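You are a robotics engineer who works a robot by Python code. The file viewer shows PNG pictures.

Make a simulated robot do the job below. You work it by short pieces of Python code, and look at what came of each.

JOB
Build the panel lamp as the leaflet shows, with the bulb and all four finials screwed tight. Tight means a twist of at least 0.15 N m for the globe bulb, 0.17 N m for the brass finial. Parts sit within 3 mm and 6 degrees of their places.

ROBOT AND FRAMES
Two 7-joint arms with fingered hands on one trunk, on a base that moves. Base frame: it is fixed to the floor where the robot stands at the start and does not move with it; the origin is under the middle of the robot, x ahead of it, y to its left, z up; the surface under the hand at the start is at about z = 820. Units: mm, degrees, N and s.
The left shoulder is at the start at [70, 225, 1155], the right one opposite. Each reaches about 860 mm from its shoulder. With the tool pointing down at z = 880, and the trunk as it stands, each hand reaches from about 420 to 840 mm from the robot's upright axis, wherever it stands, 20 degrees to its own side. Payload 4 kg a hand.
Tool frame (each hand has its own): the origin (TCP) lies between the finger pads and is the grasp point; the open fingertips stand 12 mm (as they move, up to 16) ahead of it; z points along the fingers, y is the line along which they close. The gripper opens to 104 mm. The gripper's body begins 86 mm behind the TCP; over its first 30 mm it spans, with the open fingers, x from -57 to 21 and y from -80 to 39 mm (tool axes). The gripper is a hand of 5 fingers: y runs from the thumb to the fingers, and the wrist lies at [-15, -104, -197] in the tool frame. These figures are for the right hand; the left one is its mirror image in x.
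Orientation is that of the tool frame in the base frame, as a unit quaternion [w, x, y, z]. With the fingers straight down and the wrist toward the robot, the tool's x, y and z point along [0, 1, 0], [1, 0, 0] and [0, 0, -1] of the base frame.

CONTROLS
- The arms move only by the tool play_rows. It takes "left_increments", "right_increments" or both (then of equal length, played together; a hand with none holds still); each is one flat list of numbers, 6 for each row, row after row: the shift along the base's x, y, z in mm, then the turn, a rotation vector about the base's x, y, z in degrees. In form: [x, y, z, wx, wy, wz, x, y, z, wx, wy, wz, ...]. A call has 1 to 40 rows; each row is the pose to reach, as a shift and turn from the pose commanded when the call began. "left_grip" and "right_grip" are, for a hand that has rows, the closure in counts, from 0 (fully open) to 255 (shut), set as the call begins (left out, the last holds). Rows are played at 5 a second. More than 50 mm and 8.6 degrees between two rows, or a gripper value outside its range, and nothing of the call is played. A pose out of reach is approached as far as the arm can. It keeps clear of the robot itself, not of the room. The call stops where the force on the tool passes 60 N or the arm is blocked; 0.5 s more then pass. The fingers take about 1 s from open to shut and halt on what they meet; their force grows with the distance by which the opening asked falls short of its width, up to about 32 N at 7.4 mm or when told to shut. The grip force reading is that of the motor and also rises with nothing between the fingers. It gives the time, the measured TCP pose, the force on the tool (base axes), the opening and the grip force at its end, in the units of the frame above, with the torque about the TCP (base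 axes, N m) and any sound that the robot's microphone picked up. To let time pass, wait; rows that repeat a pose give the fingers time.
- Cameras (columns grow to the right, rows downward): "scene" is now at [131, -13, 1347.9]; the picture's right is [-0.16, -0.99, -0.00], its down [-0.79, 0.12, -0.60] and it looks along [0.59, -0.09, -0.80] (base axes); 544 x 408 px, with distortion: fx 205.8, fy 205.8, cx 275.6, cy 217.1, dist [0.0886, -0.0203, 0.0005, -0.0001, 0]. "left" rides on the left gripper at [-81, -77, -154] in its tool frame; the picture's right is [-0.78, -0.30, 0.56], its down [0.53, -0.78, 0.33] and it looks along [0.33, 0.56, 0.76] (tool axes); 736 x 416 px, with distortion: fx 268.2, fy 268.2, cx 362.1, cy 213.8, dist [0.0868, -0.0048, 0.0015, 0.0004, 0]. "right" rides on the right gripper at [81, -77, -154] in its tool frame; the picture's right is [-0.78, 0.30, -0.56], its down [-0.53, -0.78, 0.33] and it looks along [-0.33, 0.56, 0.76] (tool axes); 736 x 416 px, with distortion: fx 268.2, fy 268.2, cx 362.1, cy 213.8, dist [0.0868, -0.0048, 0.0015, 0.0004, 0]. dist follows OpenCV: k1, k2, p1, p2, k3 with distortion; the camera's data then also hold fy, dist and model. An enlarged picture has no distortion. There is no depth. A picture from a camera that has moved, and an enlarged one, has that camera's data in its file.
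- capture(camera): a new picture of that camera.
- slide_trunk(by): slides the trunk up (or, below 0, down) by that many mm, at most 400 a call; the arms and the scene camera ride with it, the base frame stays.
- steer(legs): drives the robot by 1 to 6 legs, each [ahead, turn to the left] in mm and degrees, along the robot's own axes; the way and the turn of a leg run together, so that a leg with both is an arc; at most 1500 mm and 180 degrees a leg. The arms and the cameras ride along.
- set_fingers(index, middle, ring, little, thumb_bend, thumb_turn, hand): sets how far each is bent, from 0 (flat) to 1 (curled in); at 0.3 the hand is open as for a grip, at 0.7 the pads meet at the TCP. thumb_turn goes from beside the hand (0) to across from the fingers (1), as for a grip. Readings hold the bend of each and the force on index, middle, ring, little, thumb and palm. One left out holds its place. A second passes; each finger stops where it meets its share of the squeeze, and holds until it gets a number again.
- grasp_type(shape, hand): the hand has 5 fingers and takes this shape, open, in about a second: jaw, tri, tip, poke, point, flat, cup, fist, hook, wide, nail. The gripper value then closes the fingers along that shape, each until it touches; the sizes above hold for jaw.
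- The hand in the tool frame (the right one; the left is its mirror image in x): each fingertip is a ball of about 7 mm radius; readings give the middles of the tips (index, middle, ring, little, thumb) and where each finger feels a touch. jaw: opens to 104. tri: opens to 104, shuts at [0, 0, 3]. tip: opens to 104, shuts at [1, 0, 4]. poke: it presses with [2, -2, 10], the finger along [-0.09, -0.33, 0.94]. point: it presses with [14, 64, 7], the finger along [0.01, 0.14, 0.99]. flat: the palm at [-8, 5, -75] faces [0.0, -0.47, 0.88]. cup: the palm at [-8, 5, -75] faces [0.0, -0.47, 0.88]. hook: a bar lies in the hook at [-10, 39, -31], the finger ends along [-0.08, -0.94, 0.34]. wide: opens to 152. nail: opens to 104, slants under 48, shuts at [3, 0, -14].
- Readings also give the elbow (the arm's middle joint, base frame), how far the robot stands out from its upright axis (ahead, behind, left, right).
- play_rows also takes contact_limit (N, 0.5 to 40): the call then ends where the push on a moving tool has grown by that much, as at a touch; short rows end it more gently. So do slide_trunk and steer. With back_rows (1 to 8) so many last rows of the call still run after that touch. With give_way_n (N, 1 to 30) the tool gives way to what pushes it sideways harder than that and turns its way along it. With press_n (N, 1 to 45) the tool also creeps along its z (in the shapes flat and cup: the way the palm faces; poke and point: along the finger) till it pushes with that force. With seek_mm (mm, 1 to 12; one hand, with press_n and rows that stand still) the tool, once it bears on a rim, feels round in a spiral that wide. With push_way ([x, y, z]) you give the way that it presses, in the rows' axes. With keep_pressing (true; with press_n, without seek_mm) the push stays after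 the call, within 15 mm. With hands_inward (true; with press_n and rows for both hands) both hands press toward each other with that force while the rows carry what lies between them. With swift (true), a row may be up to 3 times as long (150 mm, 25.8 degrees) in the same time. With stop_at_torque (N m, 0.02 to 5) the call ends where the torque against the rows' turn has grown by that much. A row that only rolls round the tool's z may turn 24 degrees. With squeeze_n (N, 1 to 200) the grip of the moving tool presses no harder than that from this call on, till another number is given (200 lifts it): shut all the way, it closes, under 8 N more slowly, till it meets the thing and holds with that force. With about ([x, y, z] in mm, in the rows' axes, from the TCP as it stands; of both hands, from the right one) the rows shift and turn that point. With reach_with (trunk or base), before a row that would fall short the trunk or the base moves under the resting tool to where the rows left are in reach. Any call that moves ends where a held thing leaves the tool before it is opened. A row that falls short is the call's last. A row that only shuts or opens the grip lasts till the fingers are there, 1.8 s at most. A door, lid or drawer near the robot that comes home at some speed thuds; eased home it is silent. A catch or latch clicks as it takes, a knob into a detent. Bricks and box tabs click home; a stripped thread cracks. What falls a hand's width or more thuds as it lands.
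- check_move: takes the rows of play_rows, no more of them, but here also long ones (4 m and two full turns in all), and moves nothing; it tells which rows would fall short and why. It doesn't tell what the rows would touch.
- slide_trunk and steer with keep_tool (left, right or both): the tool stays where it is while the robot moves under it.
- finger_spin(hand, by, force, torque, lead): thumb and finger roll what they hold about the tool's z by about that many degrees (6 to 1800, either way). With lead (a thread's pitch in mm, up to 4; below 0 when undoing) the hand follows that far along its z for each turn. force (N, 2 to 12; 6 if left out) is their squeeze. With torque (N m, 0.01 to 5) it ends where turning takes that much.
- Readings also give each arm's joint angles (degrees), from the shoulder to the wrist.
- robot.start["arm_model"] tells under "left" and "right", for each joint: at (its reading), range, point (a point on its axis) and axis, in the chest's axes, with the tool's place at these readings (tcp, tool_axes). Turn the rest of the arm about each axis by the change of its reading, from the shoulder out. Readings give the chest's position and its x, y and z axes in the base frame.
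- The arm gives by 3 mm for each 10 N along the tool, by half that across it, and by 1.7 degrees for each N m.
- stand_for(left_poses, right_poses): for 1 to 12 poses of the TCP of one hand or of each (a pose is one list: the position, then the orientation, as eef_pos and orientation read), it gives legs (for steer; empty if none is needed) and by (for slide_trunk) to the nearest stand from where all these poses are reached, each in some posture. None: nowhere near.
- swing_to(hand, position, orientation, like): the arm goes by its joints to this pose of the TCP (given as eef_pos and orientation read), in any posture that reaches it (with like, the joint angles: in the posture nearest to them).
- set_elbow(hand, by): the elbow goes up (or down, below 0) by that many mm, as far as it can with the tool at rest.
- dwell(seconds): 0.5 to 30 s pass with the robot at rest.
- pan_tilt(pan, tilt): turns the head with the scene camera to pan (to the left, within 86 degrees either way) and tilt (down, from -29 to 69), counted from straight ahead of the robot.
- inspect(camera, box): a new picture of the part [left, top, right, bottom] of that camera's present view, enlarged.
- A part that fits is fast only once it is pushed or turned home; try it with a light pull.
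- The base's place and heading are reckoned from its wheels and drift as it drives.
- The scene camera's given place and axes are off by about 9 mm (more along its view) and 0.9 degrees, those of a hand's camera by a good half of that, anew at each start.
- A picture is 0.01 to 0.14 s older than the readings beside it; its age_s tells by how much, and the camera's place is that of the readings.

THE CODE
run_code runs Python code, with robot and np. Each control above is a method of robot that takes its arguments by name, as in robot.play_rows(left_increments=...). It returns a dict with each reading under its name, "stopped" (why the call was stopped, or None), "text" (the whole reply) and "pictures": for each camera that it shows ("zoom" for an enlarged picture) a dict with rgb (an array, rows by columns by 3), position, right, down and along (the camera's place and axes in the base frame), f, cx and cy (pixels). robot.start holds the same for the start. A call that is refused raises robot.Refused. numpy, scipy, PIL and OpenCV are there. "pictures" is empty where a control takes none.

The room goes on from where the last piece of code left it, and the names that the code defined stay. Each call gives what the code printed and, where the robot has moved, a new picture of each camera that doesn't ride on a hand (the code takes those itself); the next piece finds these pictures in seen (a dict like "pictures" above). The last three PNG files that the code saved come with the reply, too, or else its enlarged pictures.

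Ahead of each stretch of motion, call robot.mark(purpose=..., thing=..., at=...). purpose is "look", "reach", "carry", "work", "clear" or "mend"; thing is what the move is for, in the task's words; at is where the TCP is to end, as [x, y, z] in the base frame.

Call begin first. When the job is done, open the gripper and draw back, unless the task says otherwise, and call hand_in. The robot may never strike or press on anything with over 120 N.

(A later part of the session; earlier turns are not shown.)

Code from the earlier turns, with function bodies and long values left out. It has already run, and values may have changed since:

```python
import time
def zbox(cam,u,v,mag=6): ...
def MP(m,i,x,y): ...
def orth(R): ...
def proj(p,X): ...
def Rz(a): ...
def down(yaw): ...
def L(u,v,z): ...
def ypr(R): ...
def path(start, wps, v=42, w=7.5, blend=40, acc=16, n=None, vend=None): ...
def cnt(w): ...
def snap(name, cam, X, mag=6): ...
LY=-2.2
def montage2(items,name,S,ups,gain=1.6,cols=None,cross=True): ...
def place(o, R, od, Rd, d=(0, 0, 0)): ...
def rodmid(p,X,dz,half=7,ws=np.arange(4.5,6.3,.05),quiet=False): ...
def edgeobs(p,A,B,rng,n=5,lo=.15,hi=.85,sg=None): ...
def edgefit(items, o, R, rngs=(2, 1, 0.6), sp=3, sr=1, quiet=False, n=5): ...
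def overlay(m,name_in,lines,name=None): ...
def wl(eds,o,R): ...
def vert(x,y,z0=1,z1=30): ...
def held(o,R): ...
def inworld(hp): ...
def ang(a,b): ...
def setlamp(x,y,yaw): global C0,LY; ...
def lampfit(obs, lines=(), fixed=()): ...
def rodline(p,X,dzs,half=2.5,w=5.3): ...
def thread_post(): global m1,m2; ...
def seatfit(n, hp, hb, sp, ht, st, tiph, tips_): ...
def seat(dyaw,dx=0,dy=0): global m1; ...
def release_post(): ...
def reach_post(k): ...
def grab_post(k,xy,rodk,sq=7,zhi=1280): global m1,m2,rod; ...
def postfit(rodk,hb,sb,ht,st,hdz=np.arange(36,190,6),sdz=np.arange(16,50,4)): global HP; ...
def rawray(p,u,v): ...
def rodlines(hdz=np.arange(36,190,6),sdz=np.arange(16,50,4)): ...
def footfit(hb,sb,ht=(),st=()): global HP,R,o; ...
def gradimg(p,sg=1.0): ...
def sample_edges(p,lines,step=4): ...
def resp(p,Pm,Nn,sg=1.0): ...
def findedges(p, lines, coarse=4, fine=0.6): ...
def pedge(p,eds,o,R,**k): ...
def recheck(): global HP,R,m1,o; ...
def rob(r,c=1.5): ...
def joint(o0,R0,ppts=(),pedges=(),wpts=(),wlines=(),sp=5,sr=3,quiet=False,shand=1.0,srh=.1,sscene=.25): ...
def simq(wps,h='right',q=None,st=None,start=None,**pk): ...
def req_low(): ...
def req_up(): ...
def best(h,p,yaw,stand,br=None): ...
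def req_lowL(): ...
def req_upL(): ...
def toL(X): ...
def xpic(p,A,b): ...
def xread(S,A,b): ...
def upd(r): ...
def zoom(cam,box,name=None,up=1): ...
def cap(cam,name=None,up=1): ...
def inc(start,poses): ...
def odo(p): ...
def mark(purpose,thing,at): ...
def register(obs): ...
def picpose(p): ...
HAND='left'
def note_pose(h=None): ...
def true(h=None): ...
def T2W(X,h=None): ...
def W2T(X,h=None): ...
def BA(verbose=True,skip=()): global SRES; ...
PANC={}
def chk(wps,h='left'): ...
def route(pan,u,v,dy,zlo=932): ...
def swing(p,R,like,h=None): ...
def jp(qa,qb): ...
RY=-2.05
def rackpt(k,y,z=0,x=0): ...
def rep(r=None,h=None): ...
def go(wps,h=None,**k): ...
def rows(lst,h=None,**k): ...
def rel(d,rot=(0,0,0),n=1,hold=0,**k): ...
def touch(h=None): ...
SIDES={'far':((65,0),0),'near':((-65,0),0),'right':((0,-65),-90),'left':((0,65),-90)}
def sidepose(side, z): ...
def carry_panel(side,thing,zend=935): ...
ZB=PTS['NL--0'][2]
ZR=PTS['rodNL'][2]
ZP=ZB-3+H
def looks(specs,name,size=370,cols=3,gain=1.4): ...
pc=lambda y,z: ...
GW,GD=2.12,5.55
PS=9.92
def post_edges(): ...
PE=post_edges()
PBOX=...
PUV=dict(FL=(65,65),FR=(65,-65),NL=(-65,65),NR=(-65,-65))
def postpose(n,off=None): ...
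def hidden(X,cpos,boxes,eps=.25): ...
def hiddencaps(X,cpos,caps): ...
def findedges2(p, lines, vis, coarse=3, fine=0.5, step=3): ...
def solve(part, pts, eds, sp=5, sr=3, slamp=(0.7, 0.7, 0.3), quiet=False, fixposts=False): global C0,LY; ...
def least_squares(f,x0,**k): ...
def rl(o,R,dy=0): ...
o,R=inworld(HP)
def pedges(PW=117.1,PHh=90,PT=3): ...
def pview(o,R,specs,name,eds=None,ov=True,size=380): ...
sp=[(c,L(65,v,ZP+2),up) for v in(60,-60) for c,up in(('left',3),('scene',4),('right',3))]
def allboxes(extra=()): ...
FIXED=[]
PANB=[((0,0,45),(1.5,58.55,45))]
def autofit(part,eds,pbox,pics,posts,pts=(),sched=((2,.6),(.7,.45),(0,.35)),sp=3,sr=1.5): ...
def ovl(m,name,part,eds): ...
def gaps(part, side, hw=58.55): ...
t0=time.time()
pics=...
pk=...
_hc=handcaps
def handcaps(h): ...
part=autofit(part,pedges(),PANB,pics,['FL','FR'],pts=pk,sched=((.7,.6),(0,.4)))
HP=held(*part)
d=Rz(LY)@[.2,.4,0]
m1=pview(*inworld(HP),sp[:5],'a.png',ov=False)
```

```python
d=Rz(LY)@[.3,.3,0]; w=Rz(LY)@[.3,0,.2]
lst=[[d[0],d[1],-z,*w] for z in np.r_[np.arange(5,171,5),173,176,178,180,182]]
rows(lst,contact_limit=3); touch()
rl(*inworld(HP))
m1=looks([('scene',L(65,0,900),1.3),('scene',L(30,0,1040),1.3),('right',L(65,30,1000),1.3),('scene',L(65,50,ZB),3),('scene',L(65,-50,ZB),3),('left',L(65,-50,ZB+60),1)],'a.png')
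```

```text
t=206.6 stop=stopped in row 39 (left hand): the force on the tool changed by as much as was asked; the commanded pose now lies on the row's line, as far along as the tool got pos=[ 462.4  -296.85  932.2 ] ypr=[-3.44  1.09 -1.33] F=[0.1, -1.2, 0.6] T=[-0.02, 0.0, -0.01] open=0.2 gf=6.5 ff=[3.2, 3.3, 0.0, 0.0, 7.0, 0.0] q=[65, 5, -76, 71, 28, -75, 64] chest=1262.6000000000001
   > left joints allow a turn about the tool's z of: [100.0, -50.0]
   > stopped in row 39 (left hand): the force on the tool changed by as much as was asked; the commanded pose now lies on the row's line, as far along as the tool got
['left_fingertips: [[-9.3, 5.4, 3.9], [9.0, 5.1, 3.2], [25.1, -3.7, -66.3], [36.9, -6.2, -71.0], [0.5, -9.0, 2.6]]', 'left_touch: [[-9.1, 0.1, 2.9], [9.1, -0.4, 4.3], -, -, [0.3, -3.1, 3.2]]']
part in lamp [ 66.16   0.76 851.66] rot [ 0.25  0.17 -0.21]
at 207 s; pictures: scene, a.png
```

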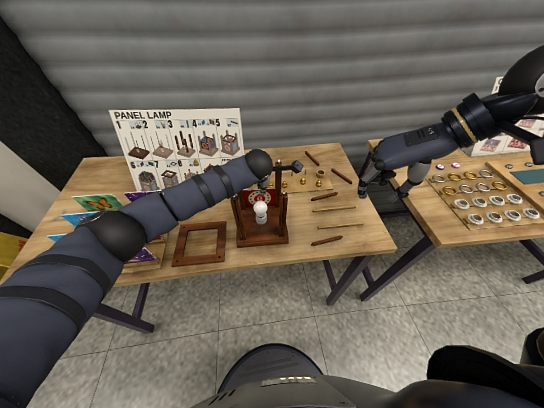

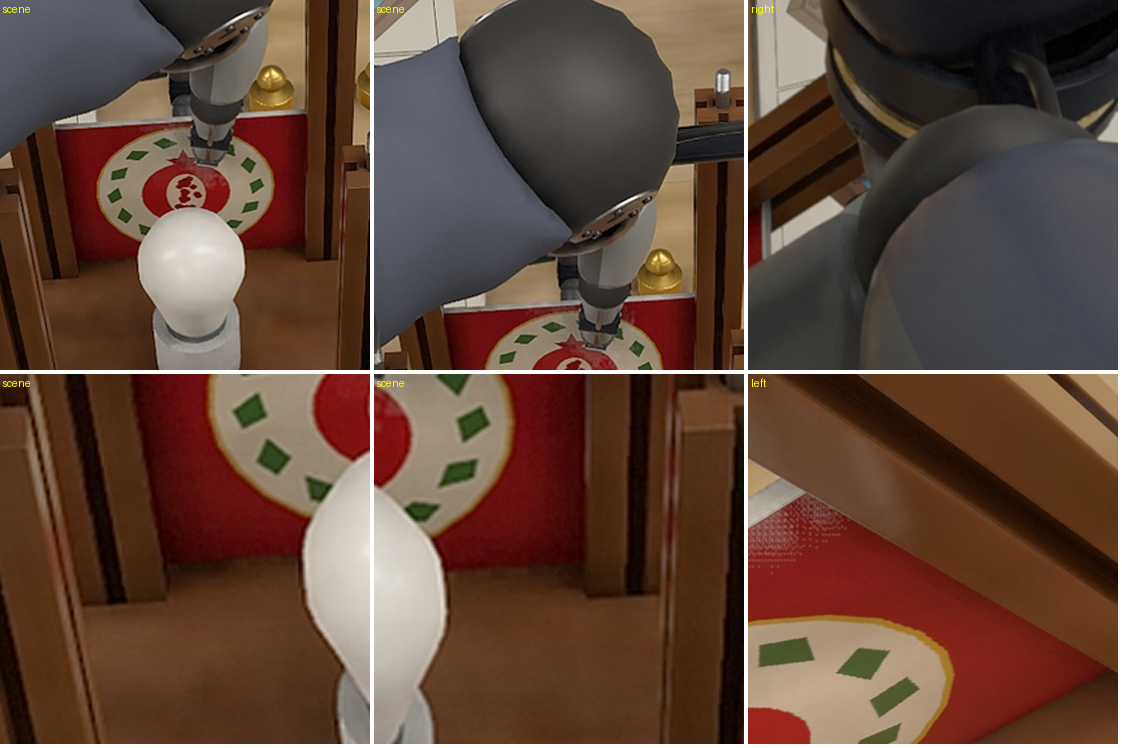

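```python
def leave_to_rack(k,thing,thing0,zup=1110):
    P,Q=true(); mark('clear',thing0,[P[0],P[1],zup])
    rel([0,0,0],grip=cnt(24),hold=1,quiet=True)
    tg=rackpt(k,-12,-8,0.5)
    wp=[([P[0],P[1],zup],Q),([P[0]*.6+tg[0]*.4,-90,zup+10],down(RY*.7+ypr(Q)[0]*.3)),(np.r_[tg[:2],1040 if tg[1]>180 else 1010],down(RY)),(tg+[0,0,40],down(RY))]
    return wp,tg
P,Q=true(); tg=rackpt('rd1',-12,-8,0.5); print(tg)
wp=[([P[0],P[1],1110],Q),([P[0]*.6+tg[0]*.4,-90,1120],down(RY)),(np.r_[tg[:2],1010],down(RY)),(tg+[0,0,40],down(RY))]
go(wp,check=True)
m2=looks([('scene',PANC['rd1']+Rz(RY)@[0,58.5,0],3),('scene',PANC['rd1']+Rz(RY)@[0,-58.5,0],3)],'b.png')
```

```text
[383.13  97.95 909.72]
19 rows: every row is in reach
left fingertips at the last pose, as now bent (base frame): [[389.0, 95.0, 946.0], [389.0, 113.0, 946.0], [381.0, 130.0, 1016.0], [379.0, 142.0, 1021.0], [375.0, 105.0, 947.0]]
at 207 s; pictures: scene, b.png
```

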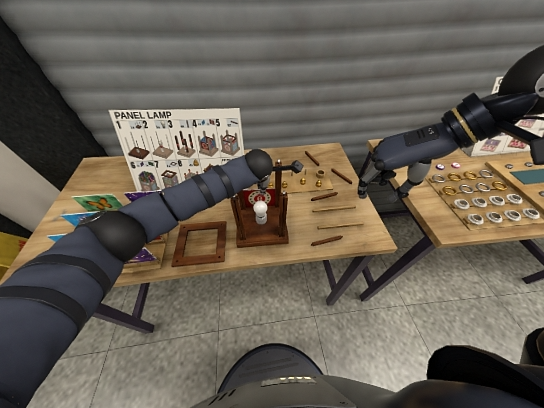

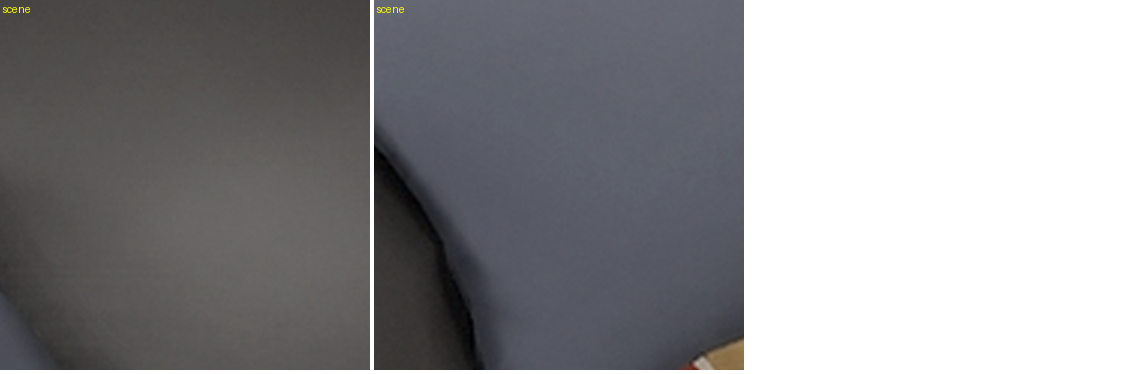

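```python
def leave(thing0,zup=1118,op=24):
    P,Q=true(); mark('clear',thing0,[P[0],P[1],zup]); rel([0,0,0],grip=cnt(op),hold=1,quiet=True)
def to_rack(k,thing,zup=1118):
    P,Q=true(); tg=rackpt(k,-12,-8,0.5); mark('reach',thing,tg)
    wp=[([P[0],P[1],zup],Q),([P[0]*.6+tg[0]*.4,-90,zup+5],down(RY*.7+ypr(Q)[0]*.3)),(np.r_[tg[:2],1020],down(RY)),(tg+[0,0,40],down(RY))]
    r=go(wp,check=True)
    if 'every row is in reach' in r['text']: go(wp,v=38)
    return tg
leave('red lower panel'); tg=to_rack('rd1','red lower panel')
def rackview(k):
    e=[rackpt(k,s*58.5,0,-1.5) for s in(1,-1)]
    m=looks([('left',e[1],2),('left',rackpt(k,-12,0),1),('scene',e[0],3),('scene',e[1],3),('scene',rackpt(k,-12,10),1.5),('scene',L(65,0,900),1.3)],'a.png')
    Ls=wl(pedges(),PANC[k]-[0,0,90],Rz(RY)); overlay(m,'a.png',[Ls]*5+[wl(pedges(),*sidepose('far',ZB))]); return m
m1=rackview('rd1'); print(true()[0]-tg)
```

```text
19 rows: every row is in reach
left fingertips at the last pose, as now bent (base frame): [[402.0, 96.0, 945.0], [403.0, 114.0, 945.0], [377.0, 130.0, 1004.0], [377.0, 142.0, 1011.0], [364.0, 106.0, 946.0]]
t=213.1 stop=None pos=[382.79  99.53 948.4 ] ypr=[-1.98 -0.17 -0.16] F=[-0.7, 0.2, 0.2] T=[0.0, 0.02, 0.0] open=24.1 gf=0.2 ff=[0.0, 0.0, 0.1, 0.1, 0.0, 0.0] q=[44, 66, -54, 106, 49, -58, 40] chest=1262.3000000000002
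   > left joints allow a turn about the tool's z of: [190.0, -140.0]
[-0.64  1.44 39.57]
at 213 s; pictures: scene, a.png
```

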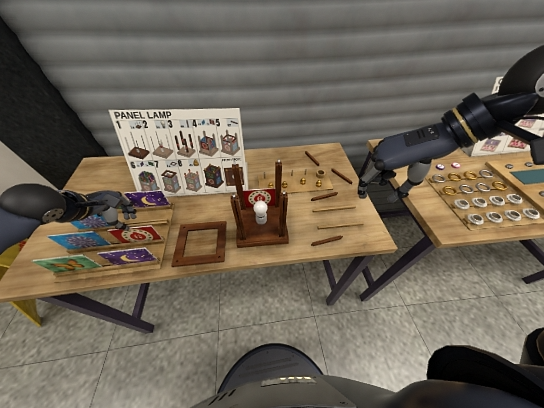

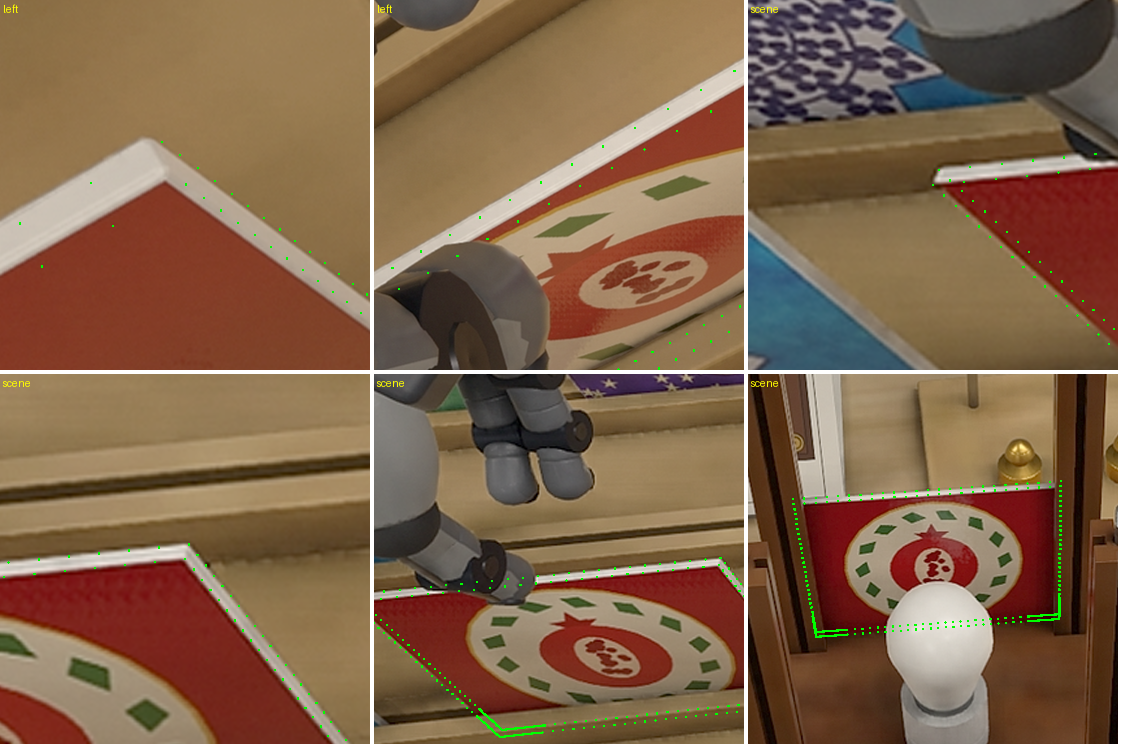

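```python
HPT=(np.array([11.5,-2.7,81.5]),HP[1].copy())   # hold as measured on the first panel
def pick_panel(tg):
    go([(tg,down(RY))],v=20); rel([0,0,0],grip=255,squeeze_n=7,hold=3); touch()
def tool_for(side,z,hp=None):
    hp=hp or HPT; o,R=sidepose(side,z); Q=R@hp[1].T; return o-Q@hp[0],Q
def carry_wp(side,z=1051.5):
    P,Q=true(); t,Qt=tool_for(side,z); dy=SIDES[side][1]
    mid=np.array([P[0]*.6+t[0]*.4,min(P[1]-60,0),1165])
    return [(P+[0,0,125 if P[1]>180 else 75],down(RY)),(mid,down(LY+dy*.4)),([t[0],t[1],1168],Qt),(t,Qt)]
pick_panel(tg+[0.5,0,0])
wp=carry_wp('near'); go(wp,check=True,blend=50); 
try: simq(wp,h='left',blend=50)
except Exception as e: print(e)
```

```text
t=214.0 stop=None pos=[382.19  98.03 908.3 ] ypr=[-1.98 -0.16  0.  ] F=[0.5, 0.8, 0.2] T=[0.01, 0.0, -0.02] open=24.1 gf=0.1 ff=[0.1, 0.0, 0.1, 0.0, 0.0, 0.1] q=[41, 64, -56, 103, 45, -53, 42] chest=1262.3000000000002
   > left joints allow a turn about the tool's z of: [180.0, -150.0]
t=215.9 stop=None pos=[382.09  98.23 908.4 ] ypr=[-1.98 -0.16  0.  ] F=[0.4, 0.8, 0.4] T=[0.01, 0.03, -0.01] open=0.0 gf=6.8 ff=[2.1, 3.8, 0.0, 0.0, 5.8, 0.1] q=[41, 64, -56, 103, 45, -53, 42] chest=1262.3000000000002
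   > left joints allow a turn about the tool's z of: [180.0, -150.0]
['left_fingertips: [[-8.4, 7.1, 3.9], [8.1, 6.1, 4.9], [24.2, -8.1, -60.7], [36.2, -8.3, -67.7], [-0.9, -7.8, 3.5]]', 'left_touch: [[-9.2, 0.6, 4.6], [8.4, 1.0, 4.3], -, -, [0.2, -1.8, 3.0]]']
17 rows: every row is in reach
left fingertips at the last pose, as now bent (base frame): [[342.0, -293.0, 1130.0], [342.0, -276.0, 1130.0], [327.0, -259.0, 1195.0], [328.0, -248.0, 1202.0], [327.0, -283.0, 1131.0]]
at 216 s; pictures: scene
```

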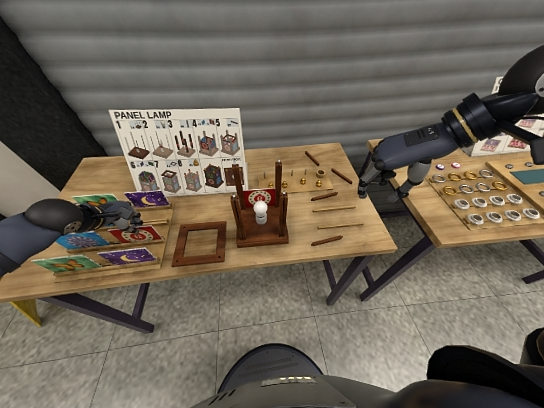

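```python
def clearance(wp,hp,eds=None,**pk):
    ps=[true()]+path(true(),wp,n=120,**pk); S=np.array([[0,y,z] for y in np.linspace(-58.5,58.5,40) for z in(0,)]+[[0,y,z] for y in(-58.5,58.5) for z in np.linspace(0,90,20)]); out=[]
    for P,Q in ps:
        X=P+Q@hp[0]+S@(Q@hp[1]).T; dm=1e9
        for n,(u,v) in PUV.items():
            c=L(u,v,0); dxy=np.maximum(np.linalg.norm(X[:,:2]-c[:2],axis=1)-3,0); dm=min(dm,np.hypot(dxy,np.maximum(X[:,2]-ZR,0)).min())
        out.append(dm)
    return np.round(out[50:],0).astype(int).tolist()
print(clearance(wp,HPT,blend=50)); print(simq(wp,h='left',blend=50).round().astype(int)[-9:])
```

```text
[173, 169, 165, 161, 157, 153, 149, 144, 140, 135, 130, 124, 119, 113, 107, 102, 96, 90, 85, 79, 74, 68, 63, 57, 52, 47, 42, 38, 33, 30, 27, 25, 25, 25, 25, 25, 25, 25, 25, 25, 25, 25, 25, 25, 25, 25, 25, 25, 25, 26, 26, 26, 25, 24, 23, 21, 19, 17, 14, 12, 9, 7, 5, 4, 4, 4, 4, 4, 4, 4, 4]
[[  74   46  -51  117   58 -100   53]
 [  76   39  -53  117   56 -104   58]
 [  78   32  -56  116   54 -106   63]
 [  79   26  -59  114   52 -109   67]
 [  81   19  -61  111   50 -110   70]
 [  82   12  -63  107   48 -111   73]
 [  82    8  -65  105   47 -111   74]
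 [  81    8  -67  105   45 -110   75]
 [  80    9  -68  106   44 -109   76]]
at 216 s; pictures: none, as the robot has not moved
```

```python
wp=carry_wp('near',1066); t,Qt=tool_for('near',ZB); mark('carry','red lower panel',t)
go(wp,blend=50,v=40); touch()
POSTS={'far':['FL','FR'],'near':['NL','NR'],'left':['FL','NL'],'right':['FR','NR']}
def pmeasure(side,part,name='a.png',eds=None,pbox=None,sched=((3,.7),(1,.5),(0,.35)),cams=('left','scene','right'),hw=58.5,hh=85):
    global m1,pics
    eds=eds or pedges(); pbox=pbox or PANB; o,R=part; fs={c:cap(c) for c in cams}; pics=[]; items=[]; ups=[]
    for s in(1,-1):
        X=o+R@[0,s*hw,0]; n=min(PUV,key=lambda n:np.linalg.norm(postpose(n)[0]-X)); Y=.5*(X+postpose(n)[0])
        for c in cams:
            u,v=proj(fs[c],Y); p=zbox(c,u,v,6); pics.append(p); u,v=proj(p,Y); items.append((p,u,v,c+' '+n)); dist=np.linalg.norm(Y-p['position']); ups.append(min(4,max(1,dist/p['f']*380/(abs(X[2]-ZP)*.7+26))))
            if hh:
                u,v=proj(fs[c],o+R@[0,s*50,hh]); W_,H_=fs[c]['rgb'].shape[1::-1]
                if 0<u<W_ and 0<v<H_: pics.append(zbox(c,u,v,6))
    m1=montage2(items,name,380,ups,1.4,len(cams))
    part=autofit(part,eds,pbox,pics,POSTS[side],sched=sched); rl(*part,SIDES[side][1]); gaps(part,side); print('hold',held(*part)[0]); ovl(m1,name,part,eds); return part
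part=pmeasure('near',inworld(HPT))
```

```text
t=220.1 stop=None pos=[ 332.22 -290.8  1149.5 ] ypr=[-3.6   0.92 -1.65] F=[0.0, -0.3, -0.1] T=[-0.01, 0.0, -0.01] open=0.0 gf=7.2 ff=[2.7, 3.3, 0.0, 0.0, 5.9, 0.0] q=[94, 12, -79, 105, 57, -99, 83] chest=1263.9000000000003
   > left joints allow a turn about the tool's z of: [190.0, -110.0]
['left_fingertips: [[-8.4, 7.1, 3.9], [9.1, 5.8, 4.1], [24.9, -5.3, -65.9], [36.9, -5.8, -71.3], [-0.5, -7.0, 2.6]]', 'left_touch: [[-8.6, 2.0, 3.7], [7.9, 1.6, 3.5], -, -, [-0.1, -2.7, 3.2]]']
lamp [ 396.04 -280.38] -4.2 posts {'FL': [0.0, 0.0, 0.1], 'FR': [-0.0, 0.0, 0.1], 'NL': [-0.1, -0.0, -0.5], 'NR': [0.1, 0.0, -0.8]} 
 views [('left', [-1.0, -0.04, 0.03, -0.09, -0.06, 0.08]), ('right', [0.65, -0.83, 0.94, -0.0, -0.1, -0.01]), ('scene', [0.02, 0.06, 0.46, -0.01, -0.0, -0.0])]
 edges {('left', 'part'): (214, 0.11), ('left', 'NL'): (109, 0.05), ('left', 'NR'): (193, 0.09), ('right', 'part'): (336, 0.12), ('right', 'NL'): (127, 0.11), ('right', 'NR'): (102, 0.15), ('scene', 'part'): (396, 0.12), ('scene', 'NL'): (68, 0.12), ('scene', 'NR'): (66, 0.1)}
part in lamp [ -63.94   -1.78 1068.72] rot [0.25 0.43 3.31]
NL across -2.15  room 2.75  height 23.22
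NR across 4.27  room -0.80  height 22.69
hold [11.67 -3.58 80.02]
at 220 s; pictures: scene, a.png, ov_a.png
```

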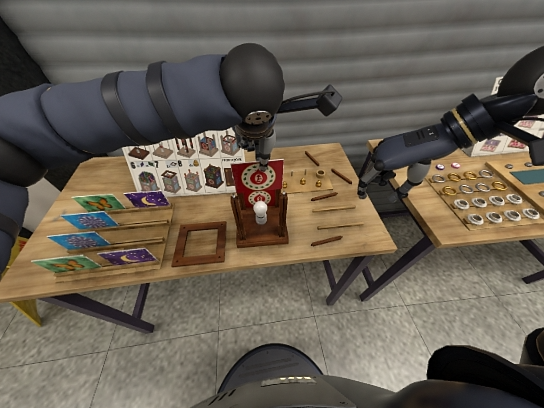

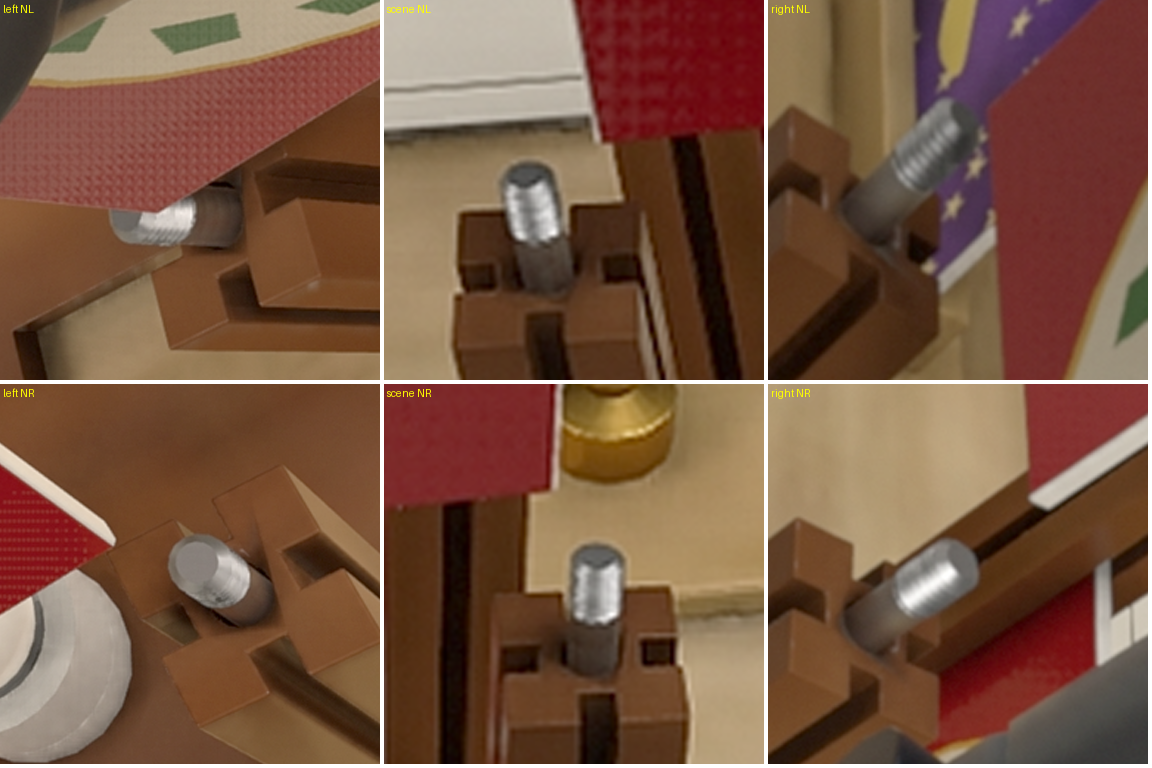

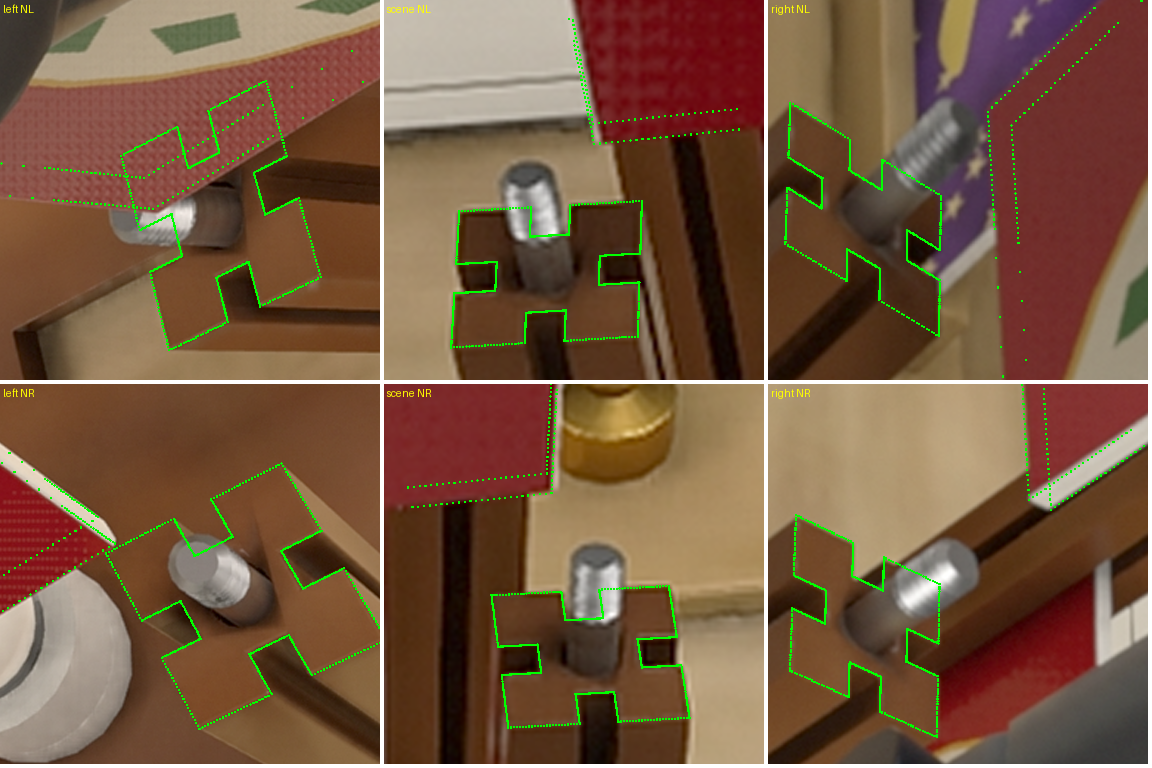

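```python
def over(side,part,z=1049):
    global HP
    HP=held(*part); od,Rd=sidepose(side,z); go([place(*part,od,Rd)],v=12,hold=1)
over('near',part); part=pmeasure('near',inworld(HP),sched=((2,.6),(.7,.45),(0,.35)))
```

```text
t=221.3 stop=None pos=[ 329.84 -286.89 1128.4 ] ypr=[-6.85  0.77 -1.91] F=[0.7, 0.6, -0.4] T=[-0.01, -0.01, -0.03] open=0.0 gf=7.1 ff=[2.8, 3.2, 0.1, 0.0, 5.9, 0.0] q=[91, 14, -81, 108, 55, -96, 82] chest=1263.9000000000003
   > left joints allow a turn about the tool's z of: [200.0, -120.0]
lamp [ 396.24 -280.35] -4.25 posts {'FL': [0.0, 0.0, 0.1], 'FR': [-0.0, 0.0, 0.0], 'NL': [-0.2, -0.1, -0.6], 'NR': [0.2, 0.1, -1.0]} 
 views [('left', [-1.16, -0.23, -0.4, -0.08, -0.11, 0.03]), ('right', [0.97, -0.57, 1.07, -0.02, -0.06, -0.0]), ('scene', [0.01, 0.05, 0.45, -0.01, -0.0, -0.0])]
 edges {('left', 'part'): (239, 0.12), ('left', 'NL'): (98, 0.05), ('left', 'NR'): (215, 0.1), ('right', 'part'): (294, 0.12), ('right', 'NL'): (179, 0.08), ('right', 'NR'): (102, 0.15), ('scene', 'part'): (424, 0.11), ('scene', 'NL'): (131, 0.09), ('scene', 'NR'): (84, 0.13)}
part in lamp [ -65.67    1.19 1048.35] rot [0.31 0.14 0.25]
NL across -0.70  room -0.37  height 2.91
NR across -0.68  room 2.02  height 2.27
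hold [11.58 -3.93 79.82]
at 221 s; pictures: scene, a.png, ov_a.png
```

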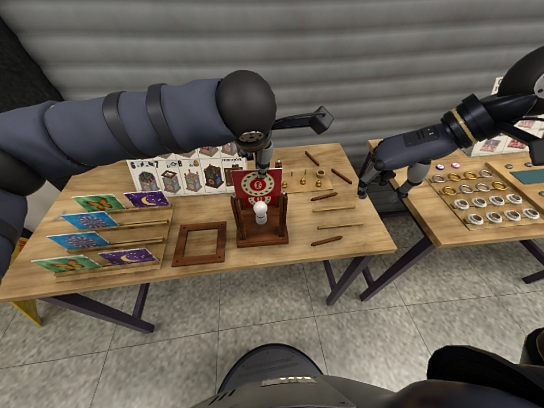

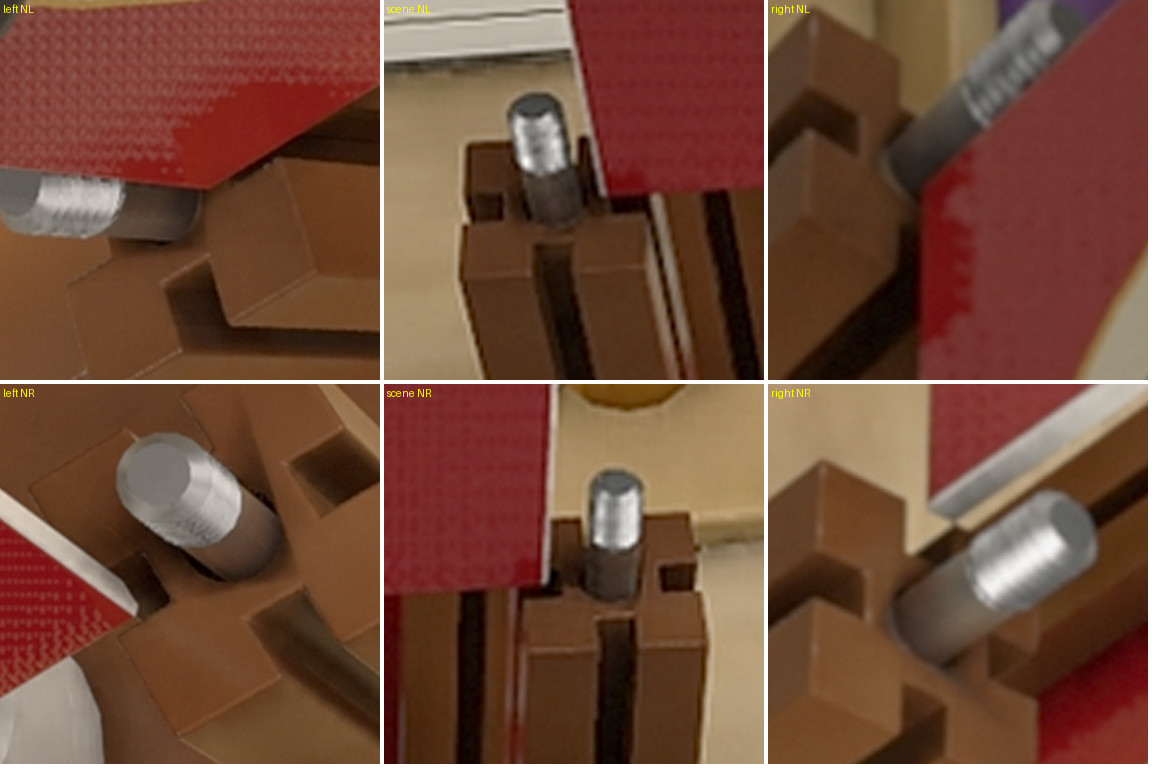

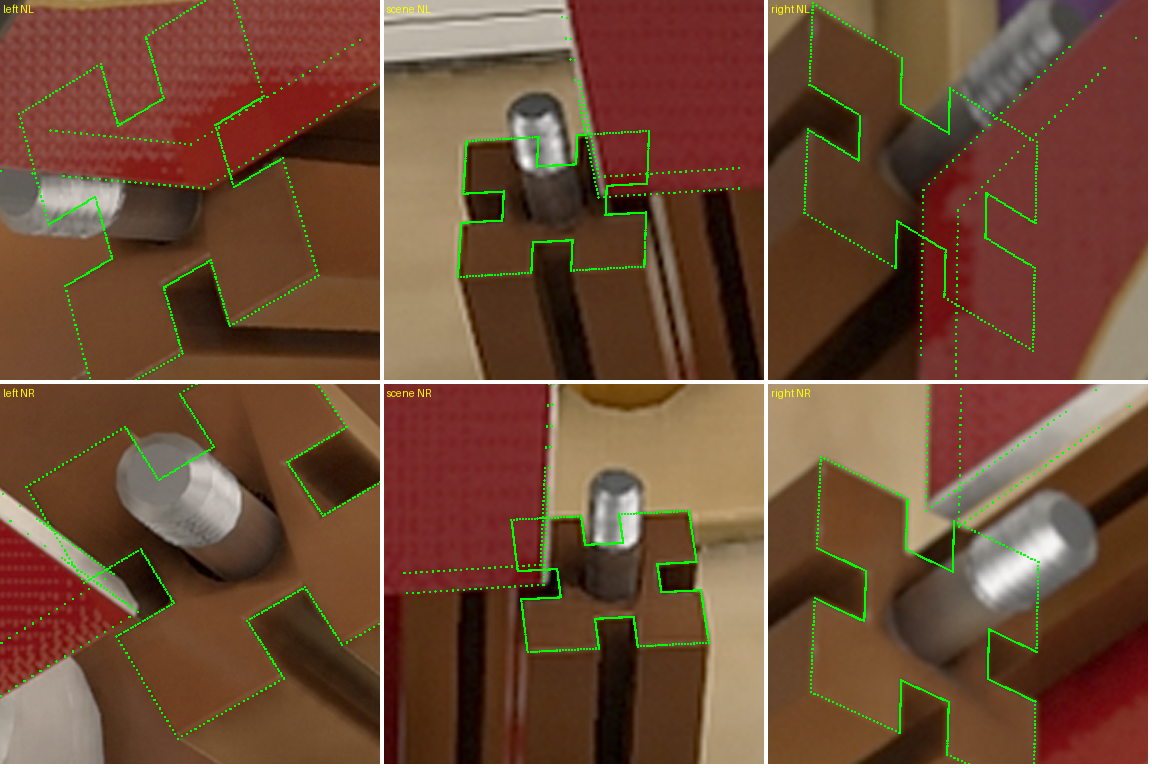

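```python
def enter(side,part,zs=(0.3,1,2.5,4.5,7,10,14,18),lim=2.5,extra=(0,0)):
    global HP
    HP=held(*part); g=gaps(part,side); Rs=Rz(LY+SIDES[side][1]); d=-Rs@[g[:,0].mean()-extra[0],g[:,1].mean()-extra[1],0]; yaw=np.degrees((g[0,0]-g[1,0])/117)
    # turn about the panel's lower middle
    P,Q=true(); d=d+(Rz(yaw)-np.eye(3))@(P-part[0]); print('shift',d.round(2),'yaw',round(yaw,2))
    r=rows([[d[0],d[1],-z,0,0,yaw] for z in zs],contact_limit=lim); rl(*inworld(HP),SIDES[side][1]); return r
def peek(side,name='a.png',cams=('left','scene','right')):
    (u,v),dy=SIDES[side]; o_,R_=sidepose(side,ZP)
    return looks([(c,o_+R_@[0,s*60,0],2.5) for s in(1,-1) for c in cams],name,cols=len(cams))
r=enter('near',part); m1=peek('near')
```

```text
NL across -0.70  room -0.37  height 2.91
NR across -0.68  room 2.02  height 2.27
shift [ 0.6  -1.24  0.  ] yaw -0.01
t=223.4 stop=None pos=[ 329.03 -288.79 1110.9 ] ypr=[-6.85  0.77 -1.91] F=[0.6, -0.4, 0.3] T=[-0.02, 0.01, -0.03] open=0.0 gf=7.0 ff=[2.6, 3.3, 0.0, 0.0, 5.9, 0.0] q=[90, 14, -82, 108, 53, -95, 83] chest=1263.9000000000003
   > left joints allow a turn about the tool's z of: [220.0, -110.0]
part in lamp [ -66.62   -0.01 1031.05] rot [0.23 0.26 0.32]
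at 223 s; pictures: scene, a.png
```

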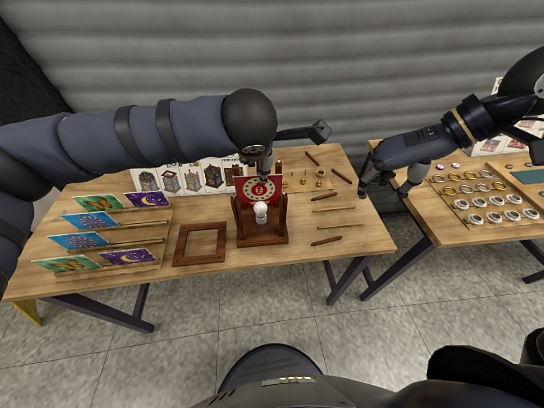

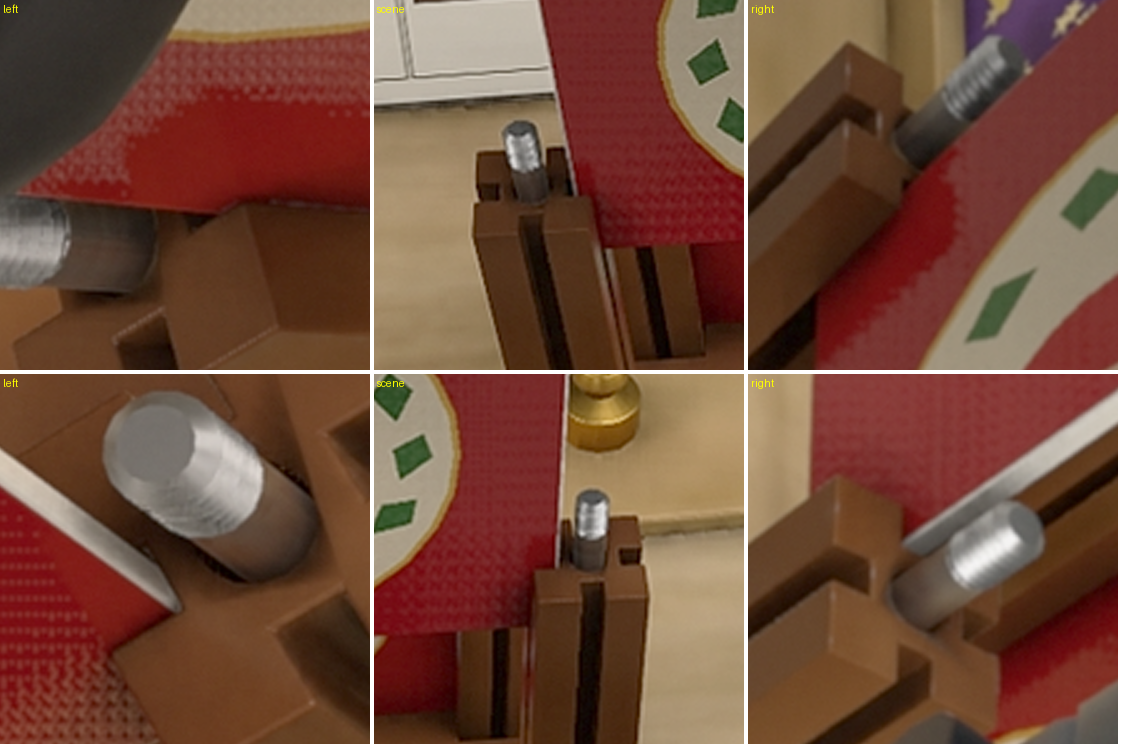

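```python
def slide(side,zfloor,lim=3,d=(0,0),w=(0,0,0),fast=0):
    o,R=inworld(HP); D_=o[2]-zfloor; Rs=Rz(LY+SIDES[side][1]); d=Rs@[*d,0]; w=Rs@np.array(w,float)
    zs=np.r_[np.linspace(0,D_-6,int(np.ceil((D_-6)/5))+1)[1:],D_-3,D_-.5,D_+1.5,D_+3.5]
    if len(zs)>40: zs=np.r_[np.linspace(0,D_-6,37)[1:],D_-3,D_-.5,D_+1.5,D_+3.5]
    lst=[[d[0],d[1],-z,*w] for z in zs]
    r=robot.check_move(**{HAND+'_increments':[float(x) for l in lst for x in l]})
    if 'every row is in reach' not in r['text']: print(r['text']); return
    r=rows(lst,contact_limit=lim); rl(*inworld(HP),SIDES[side][1]); return r
r=slide('near',ZB,d=(.5,0),w=(-.25,0,0))
m1=looks([('scene',L(-65,0,900),1.2),('right',L(-65,0,900),1.),('scene',L(-65,0,1040),1.)],'a.png')
```

```text
t=231.9 stop=stopped in row 39 (left hand): the force on the tool changed by as much as was asked; the commanded pose now lies on the row's line, as far along as the tool got pos=[ 330.93 -288.09  932.2 ] ypr=[-6.85  0.29 -1.88] F=[0.0, -0.5, 0.4] T=[-0.03, -0.01, -0.02] open=0.0 gf=7.0 ff=[2.1, 4.2, 0.1, 0.0, 6.4, 0.0] q=[74, 14, -97, 103, 33, -82, 90] chest=1260.1000000000001
   > left joints allow a turn about the tool's z of: [220.0, -110.0]
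   > stopped in row 39 (left hand): the force on the tool changed by as much as was asked; the commanded pose now lies on the row's line, as far along as the tool got
part in lamp [-65.66  -0.63 852.68] rot [-0.22  0.29  0.28]
at 232 s; pictures: scene, a.png
```

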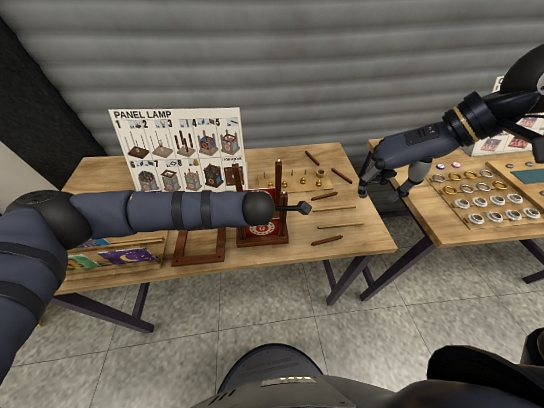

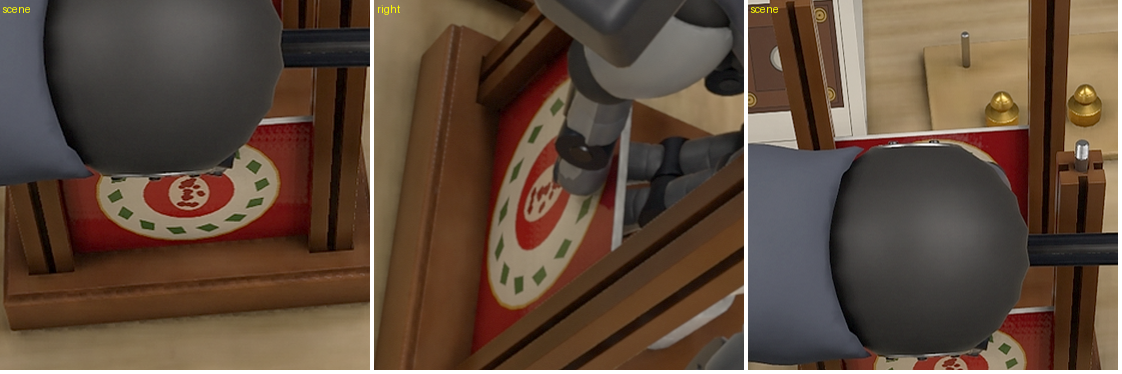

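```python
leave('red lower panel'); tg=to_rack('bl2','blue lower panel')
m1=rackview('bl2'); print(true()[0]-tg)
```

```text
22 rows: every row is in reach
left fingertips at the last pose, as now bent (base frame): [[484.0, 243.0, 946.0], [484.0, 260.0, 946.0], [460.0, 277.0, 1007.0], [458.0, 288.0, 1012.0], [445.0, 253.0, 947.0]]
t=238.7 stop=None pos=[463.3  244.75 949.1 ] ypr=[-1.98  0.16 -0.17] F=[0.5, -0.7, 0.7] T=[-0.06, 0.0, 0.0] open=24.8 gf=0.2 ff=[0.0, 0.0, 0.0, 0.1, 0.0, 0.0] q=[69, 64, -79, 69, 81, -42, 5] chest=1263.0000000000002
   > left joints allow a turn about the tool's z of: [50.0, -120.0]
[ 0.39 -0.84 39.76]
at 239 s; pictures: scene, a.png
```

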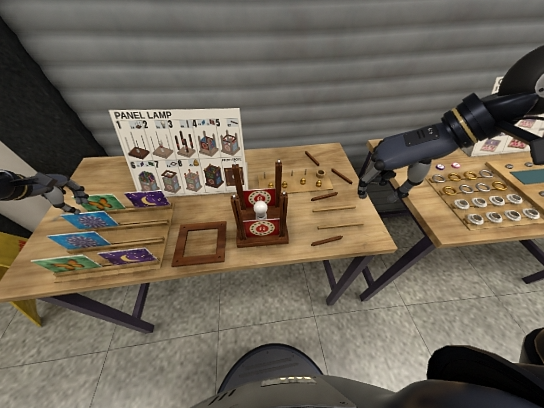

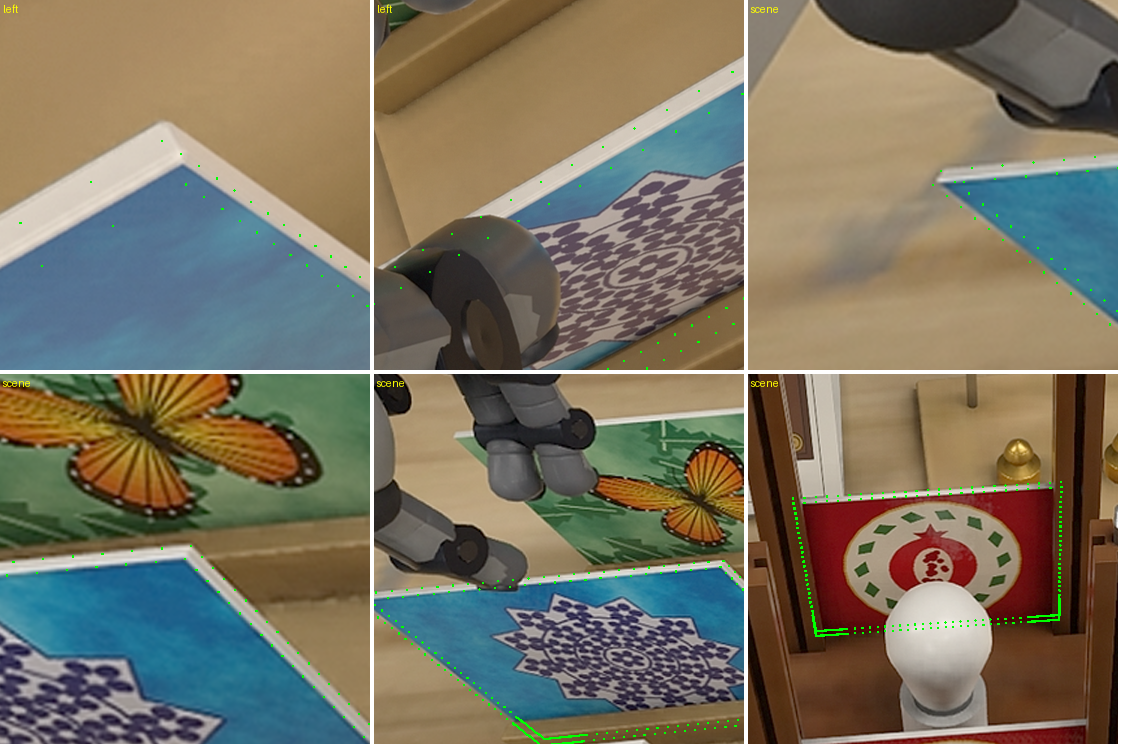

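```python
HPT=(np.array([11.5,-3.3,80.7]),orth(HPT[1]+HP[1]))
pick_panel(tg+[0.7,0,0])
wp=carry_wp('right',1066); r=go(wp,check=True,blend=50); print(clearance(wp,HPT,blend=50)); print(simq(wp,h='left',blend=50).round().astype(int)[::3])
```

```text
t=239.8 stop=None pos=[463.31 248.15 909.5 ] ypr=[-1.98 -0.24  0.09] F=[0.2, -0.2, 0.4] T=[0.01, 0.03, 0.0] open=24.8 gf=0.0 ff=[0.0, 0.0, 0.0, 0.0, 0.1, 0.0] q=[65, 62, -79, 65, 82, -38, 3] chest=1263.0000000000002
   > left joints allow a turn about the tool's z of: [50.0, -120.0]
t=241.9 stop=None pos=[463.41 248.15 909.6 ] ypr=[-1.98 -0.16  0.  ] F=[-0.9, -0.3, -0.1] T=[0.03, 0.02, 0.0] open=2.0 gf=7.3 ff=[1.9, 4.3, 0.0, 0.0, 5.9, 0.0] q=[65, 62, -79, 65, 82, -38, 3] chest=1262.9000000000003
   > left joints allow a turn about the tool's z of: [50.0, -120.0]
['left_fingertips: [[-8.4, 5.3, 3.5], [9.1, 5.3, 4.3], [24.4, -7.2, -62.7], [35.3, -7.8, -66.3], [0.1, -9.0, 2.5]]', 'left_touch: [[-8.7, -1.8, 2.0], [8.9, -0.4, 3.7], -, -, [-0.1, -3.8, 2.4]]']
21 rows: every row is in reach
left fingertips at the last pose, as now bent (base frame): [[373.0, -344.0, 1144.0], [390.0, -345.0, 1143.0], [407.0, -333.0, 1209.0], [418.0, -333.0, 1214.0], [383.0, -330.0, 1145.0]]
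[249, 243, 237, 231, 224, 218, 212, 206, 200, 194, 188, 181, 175, 169, 163, 156, 150, 143, 137, 130, 124, 117, 111, 104, 98, 92, 86, 79, 73, 68, 62, 56, 51, 46, 41, 37, 34, 32, 31, 31, 32, 31, 27, 25, 25, 27, 32, 37, 44, 52, 58, 53, 48, 43, 39, 35, 33, 30, 29, 27, 26, 24, 22, 19, 17, 14, 12, 10, 8, 7, 6]
[[ 66  63 -79  66  82 -39   3]
 [ 76  66 -76  75  80 -53   7]
 [ 82  64 -74  86  85 -62   1]
 [ 88  56 -72  90  90 -69  -3]
 [ 89  44 -71  91  95 -71  -9]
 [ 89  28 -71  84 100 -72 -20]
 [ 90   9 -71  68 104 -75 -35]]
at 242 s; pictures: scene
```

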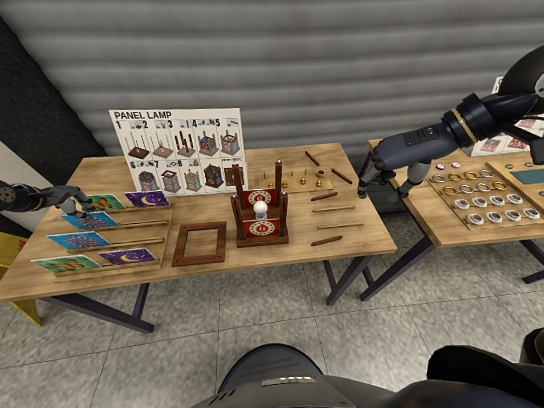

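```python
def carry(side,thing,zfin=ZB):
    wp=carry_wp(side,1066); t,Qt=tool_for(side,zfin); mark('carry',thing,t); go(wp,blend=50,v=40); touch()
carry('right','blue lower panel'); part=pmeasure('right',inworld(HPT))
```

```text
t=247.0 stop=None pos=[ 378.63 -345.56 1146.1 ] ypr=[-95.36  -1.98  -0.71] F=[-0.3, -0.2, 0.0] T=[0.0, 0.0, -0.01] open=0.0 gf=6.8 ff=[3.1, 3.2, 0.1, 0.1, 6.2, 0.0] q=[87, 8, -70, 68, 102, -75, -37] chest=1262.8000000000002
   > left joints allow a turn about the tool's z of: [50.0, -160.0]
['left_fingertips: [[-8.4, 5.3, 3.5], [9.1, 3.4, 3.5], [25.7, -3.5, -65.8], [36.9, -5.3, -70.2], [-1.5, -9.2, 3.2]]', 'left_touch: [[-8.7, -0.1, 2.3], [7.8, -0.8, 3.7], -, -, [-0.4, -2.6, 3.1]]']
lamp [ 396.16 -280.07] -4.12 posts {'FL': [0.0, 0.0, 0.0], 'FR': [0.2, 0.2, -0.5], 'NL': [-0.0, -0.0, -0.3], 'NR': [-0.2, -0.2, -1.0]} 
 views [('left', [-0.46, -0.14, 0.51, 0.04, 0.01, -0.05]), ('right', [0.06, -0.55, 1.22, 0.01, -0.05, -0.1]), ('scene', [0.02, 0.04, 0.08, -0.0, -0.0, 0.01])]
 edges {('left', 'part'): (249, 0.1), ('left', 'FR'): (111, 0.06), ('left', 'NR'): (170, 0.06), ('right', 'part'): (223, 0.16), ('right', 'NR'): (104, 0.11), ('scene', 'part'): (541, 0.11), ('scene', 'FR'): (109, 0.26), ('scene', 'NR'): (63, 0.12)}
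part in lamp [  -0.51  -62.86 1064.83] rot [ 1.43 -0.8   1.41]
FR across -3.30  room 1.61  height 19.91
NR across -0.99  room 0.57  height 18.23
hold [10.96 -6.56 81.75]
at 247 s; pictures: scene, a.png, ov_a.png
```

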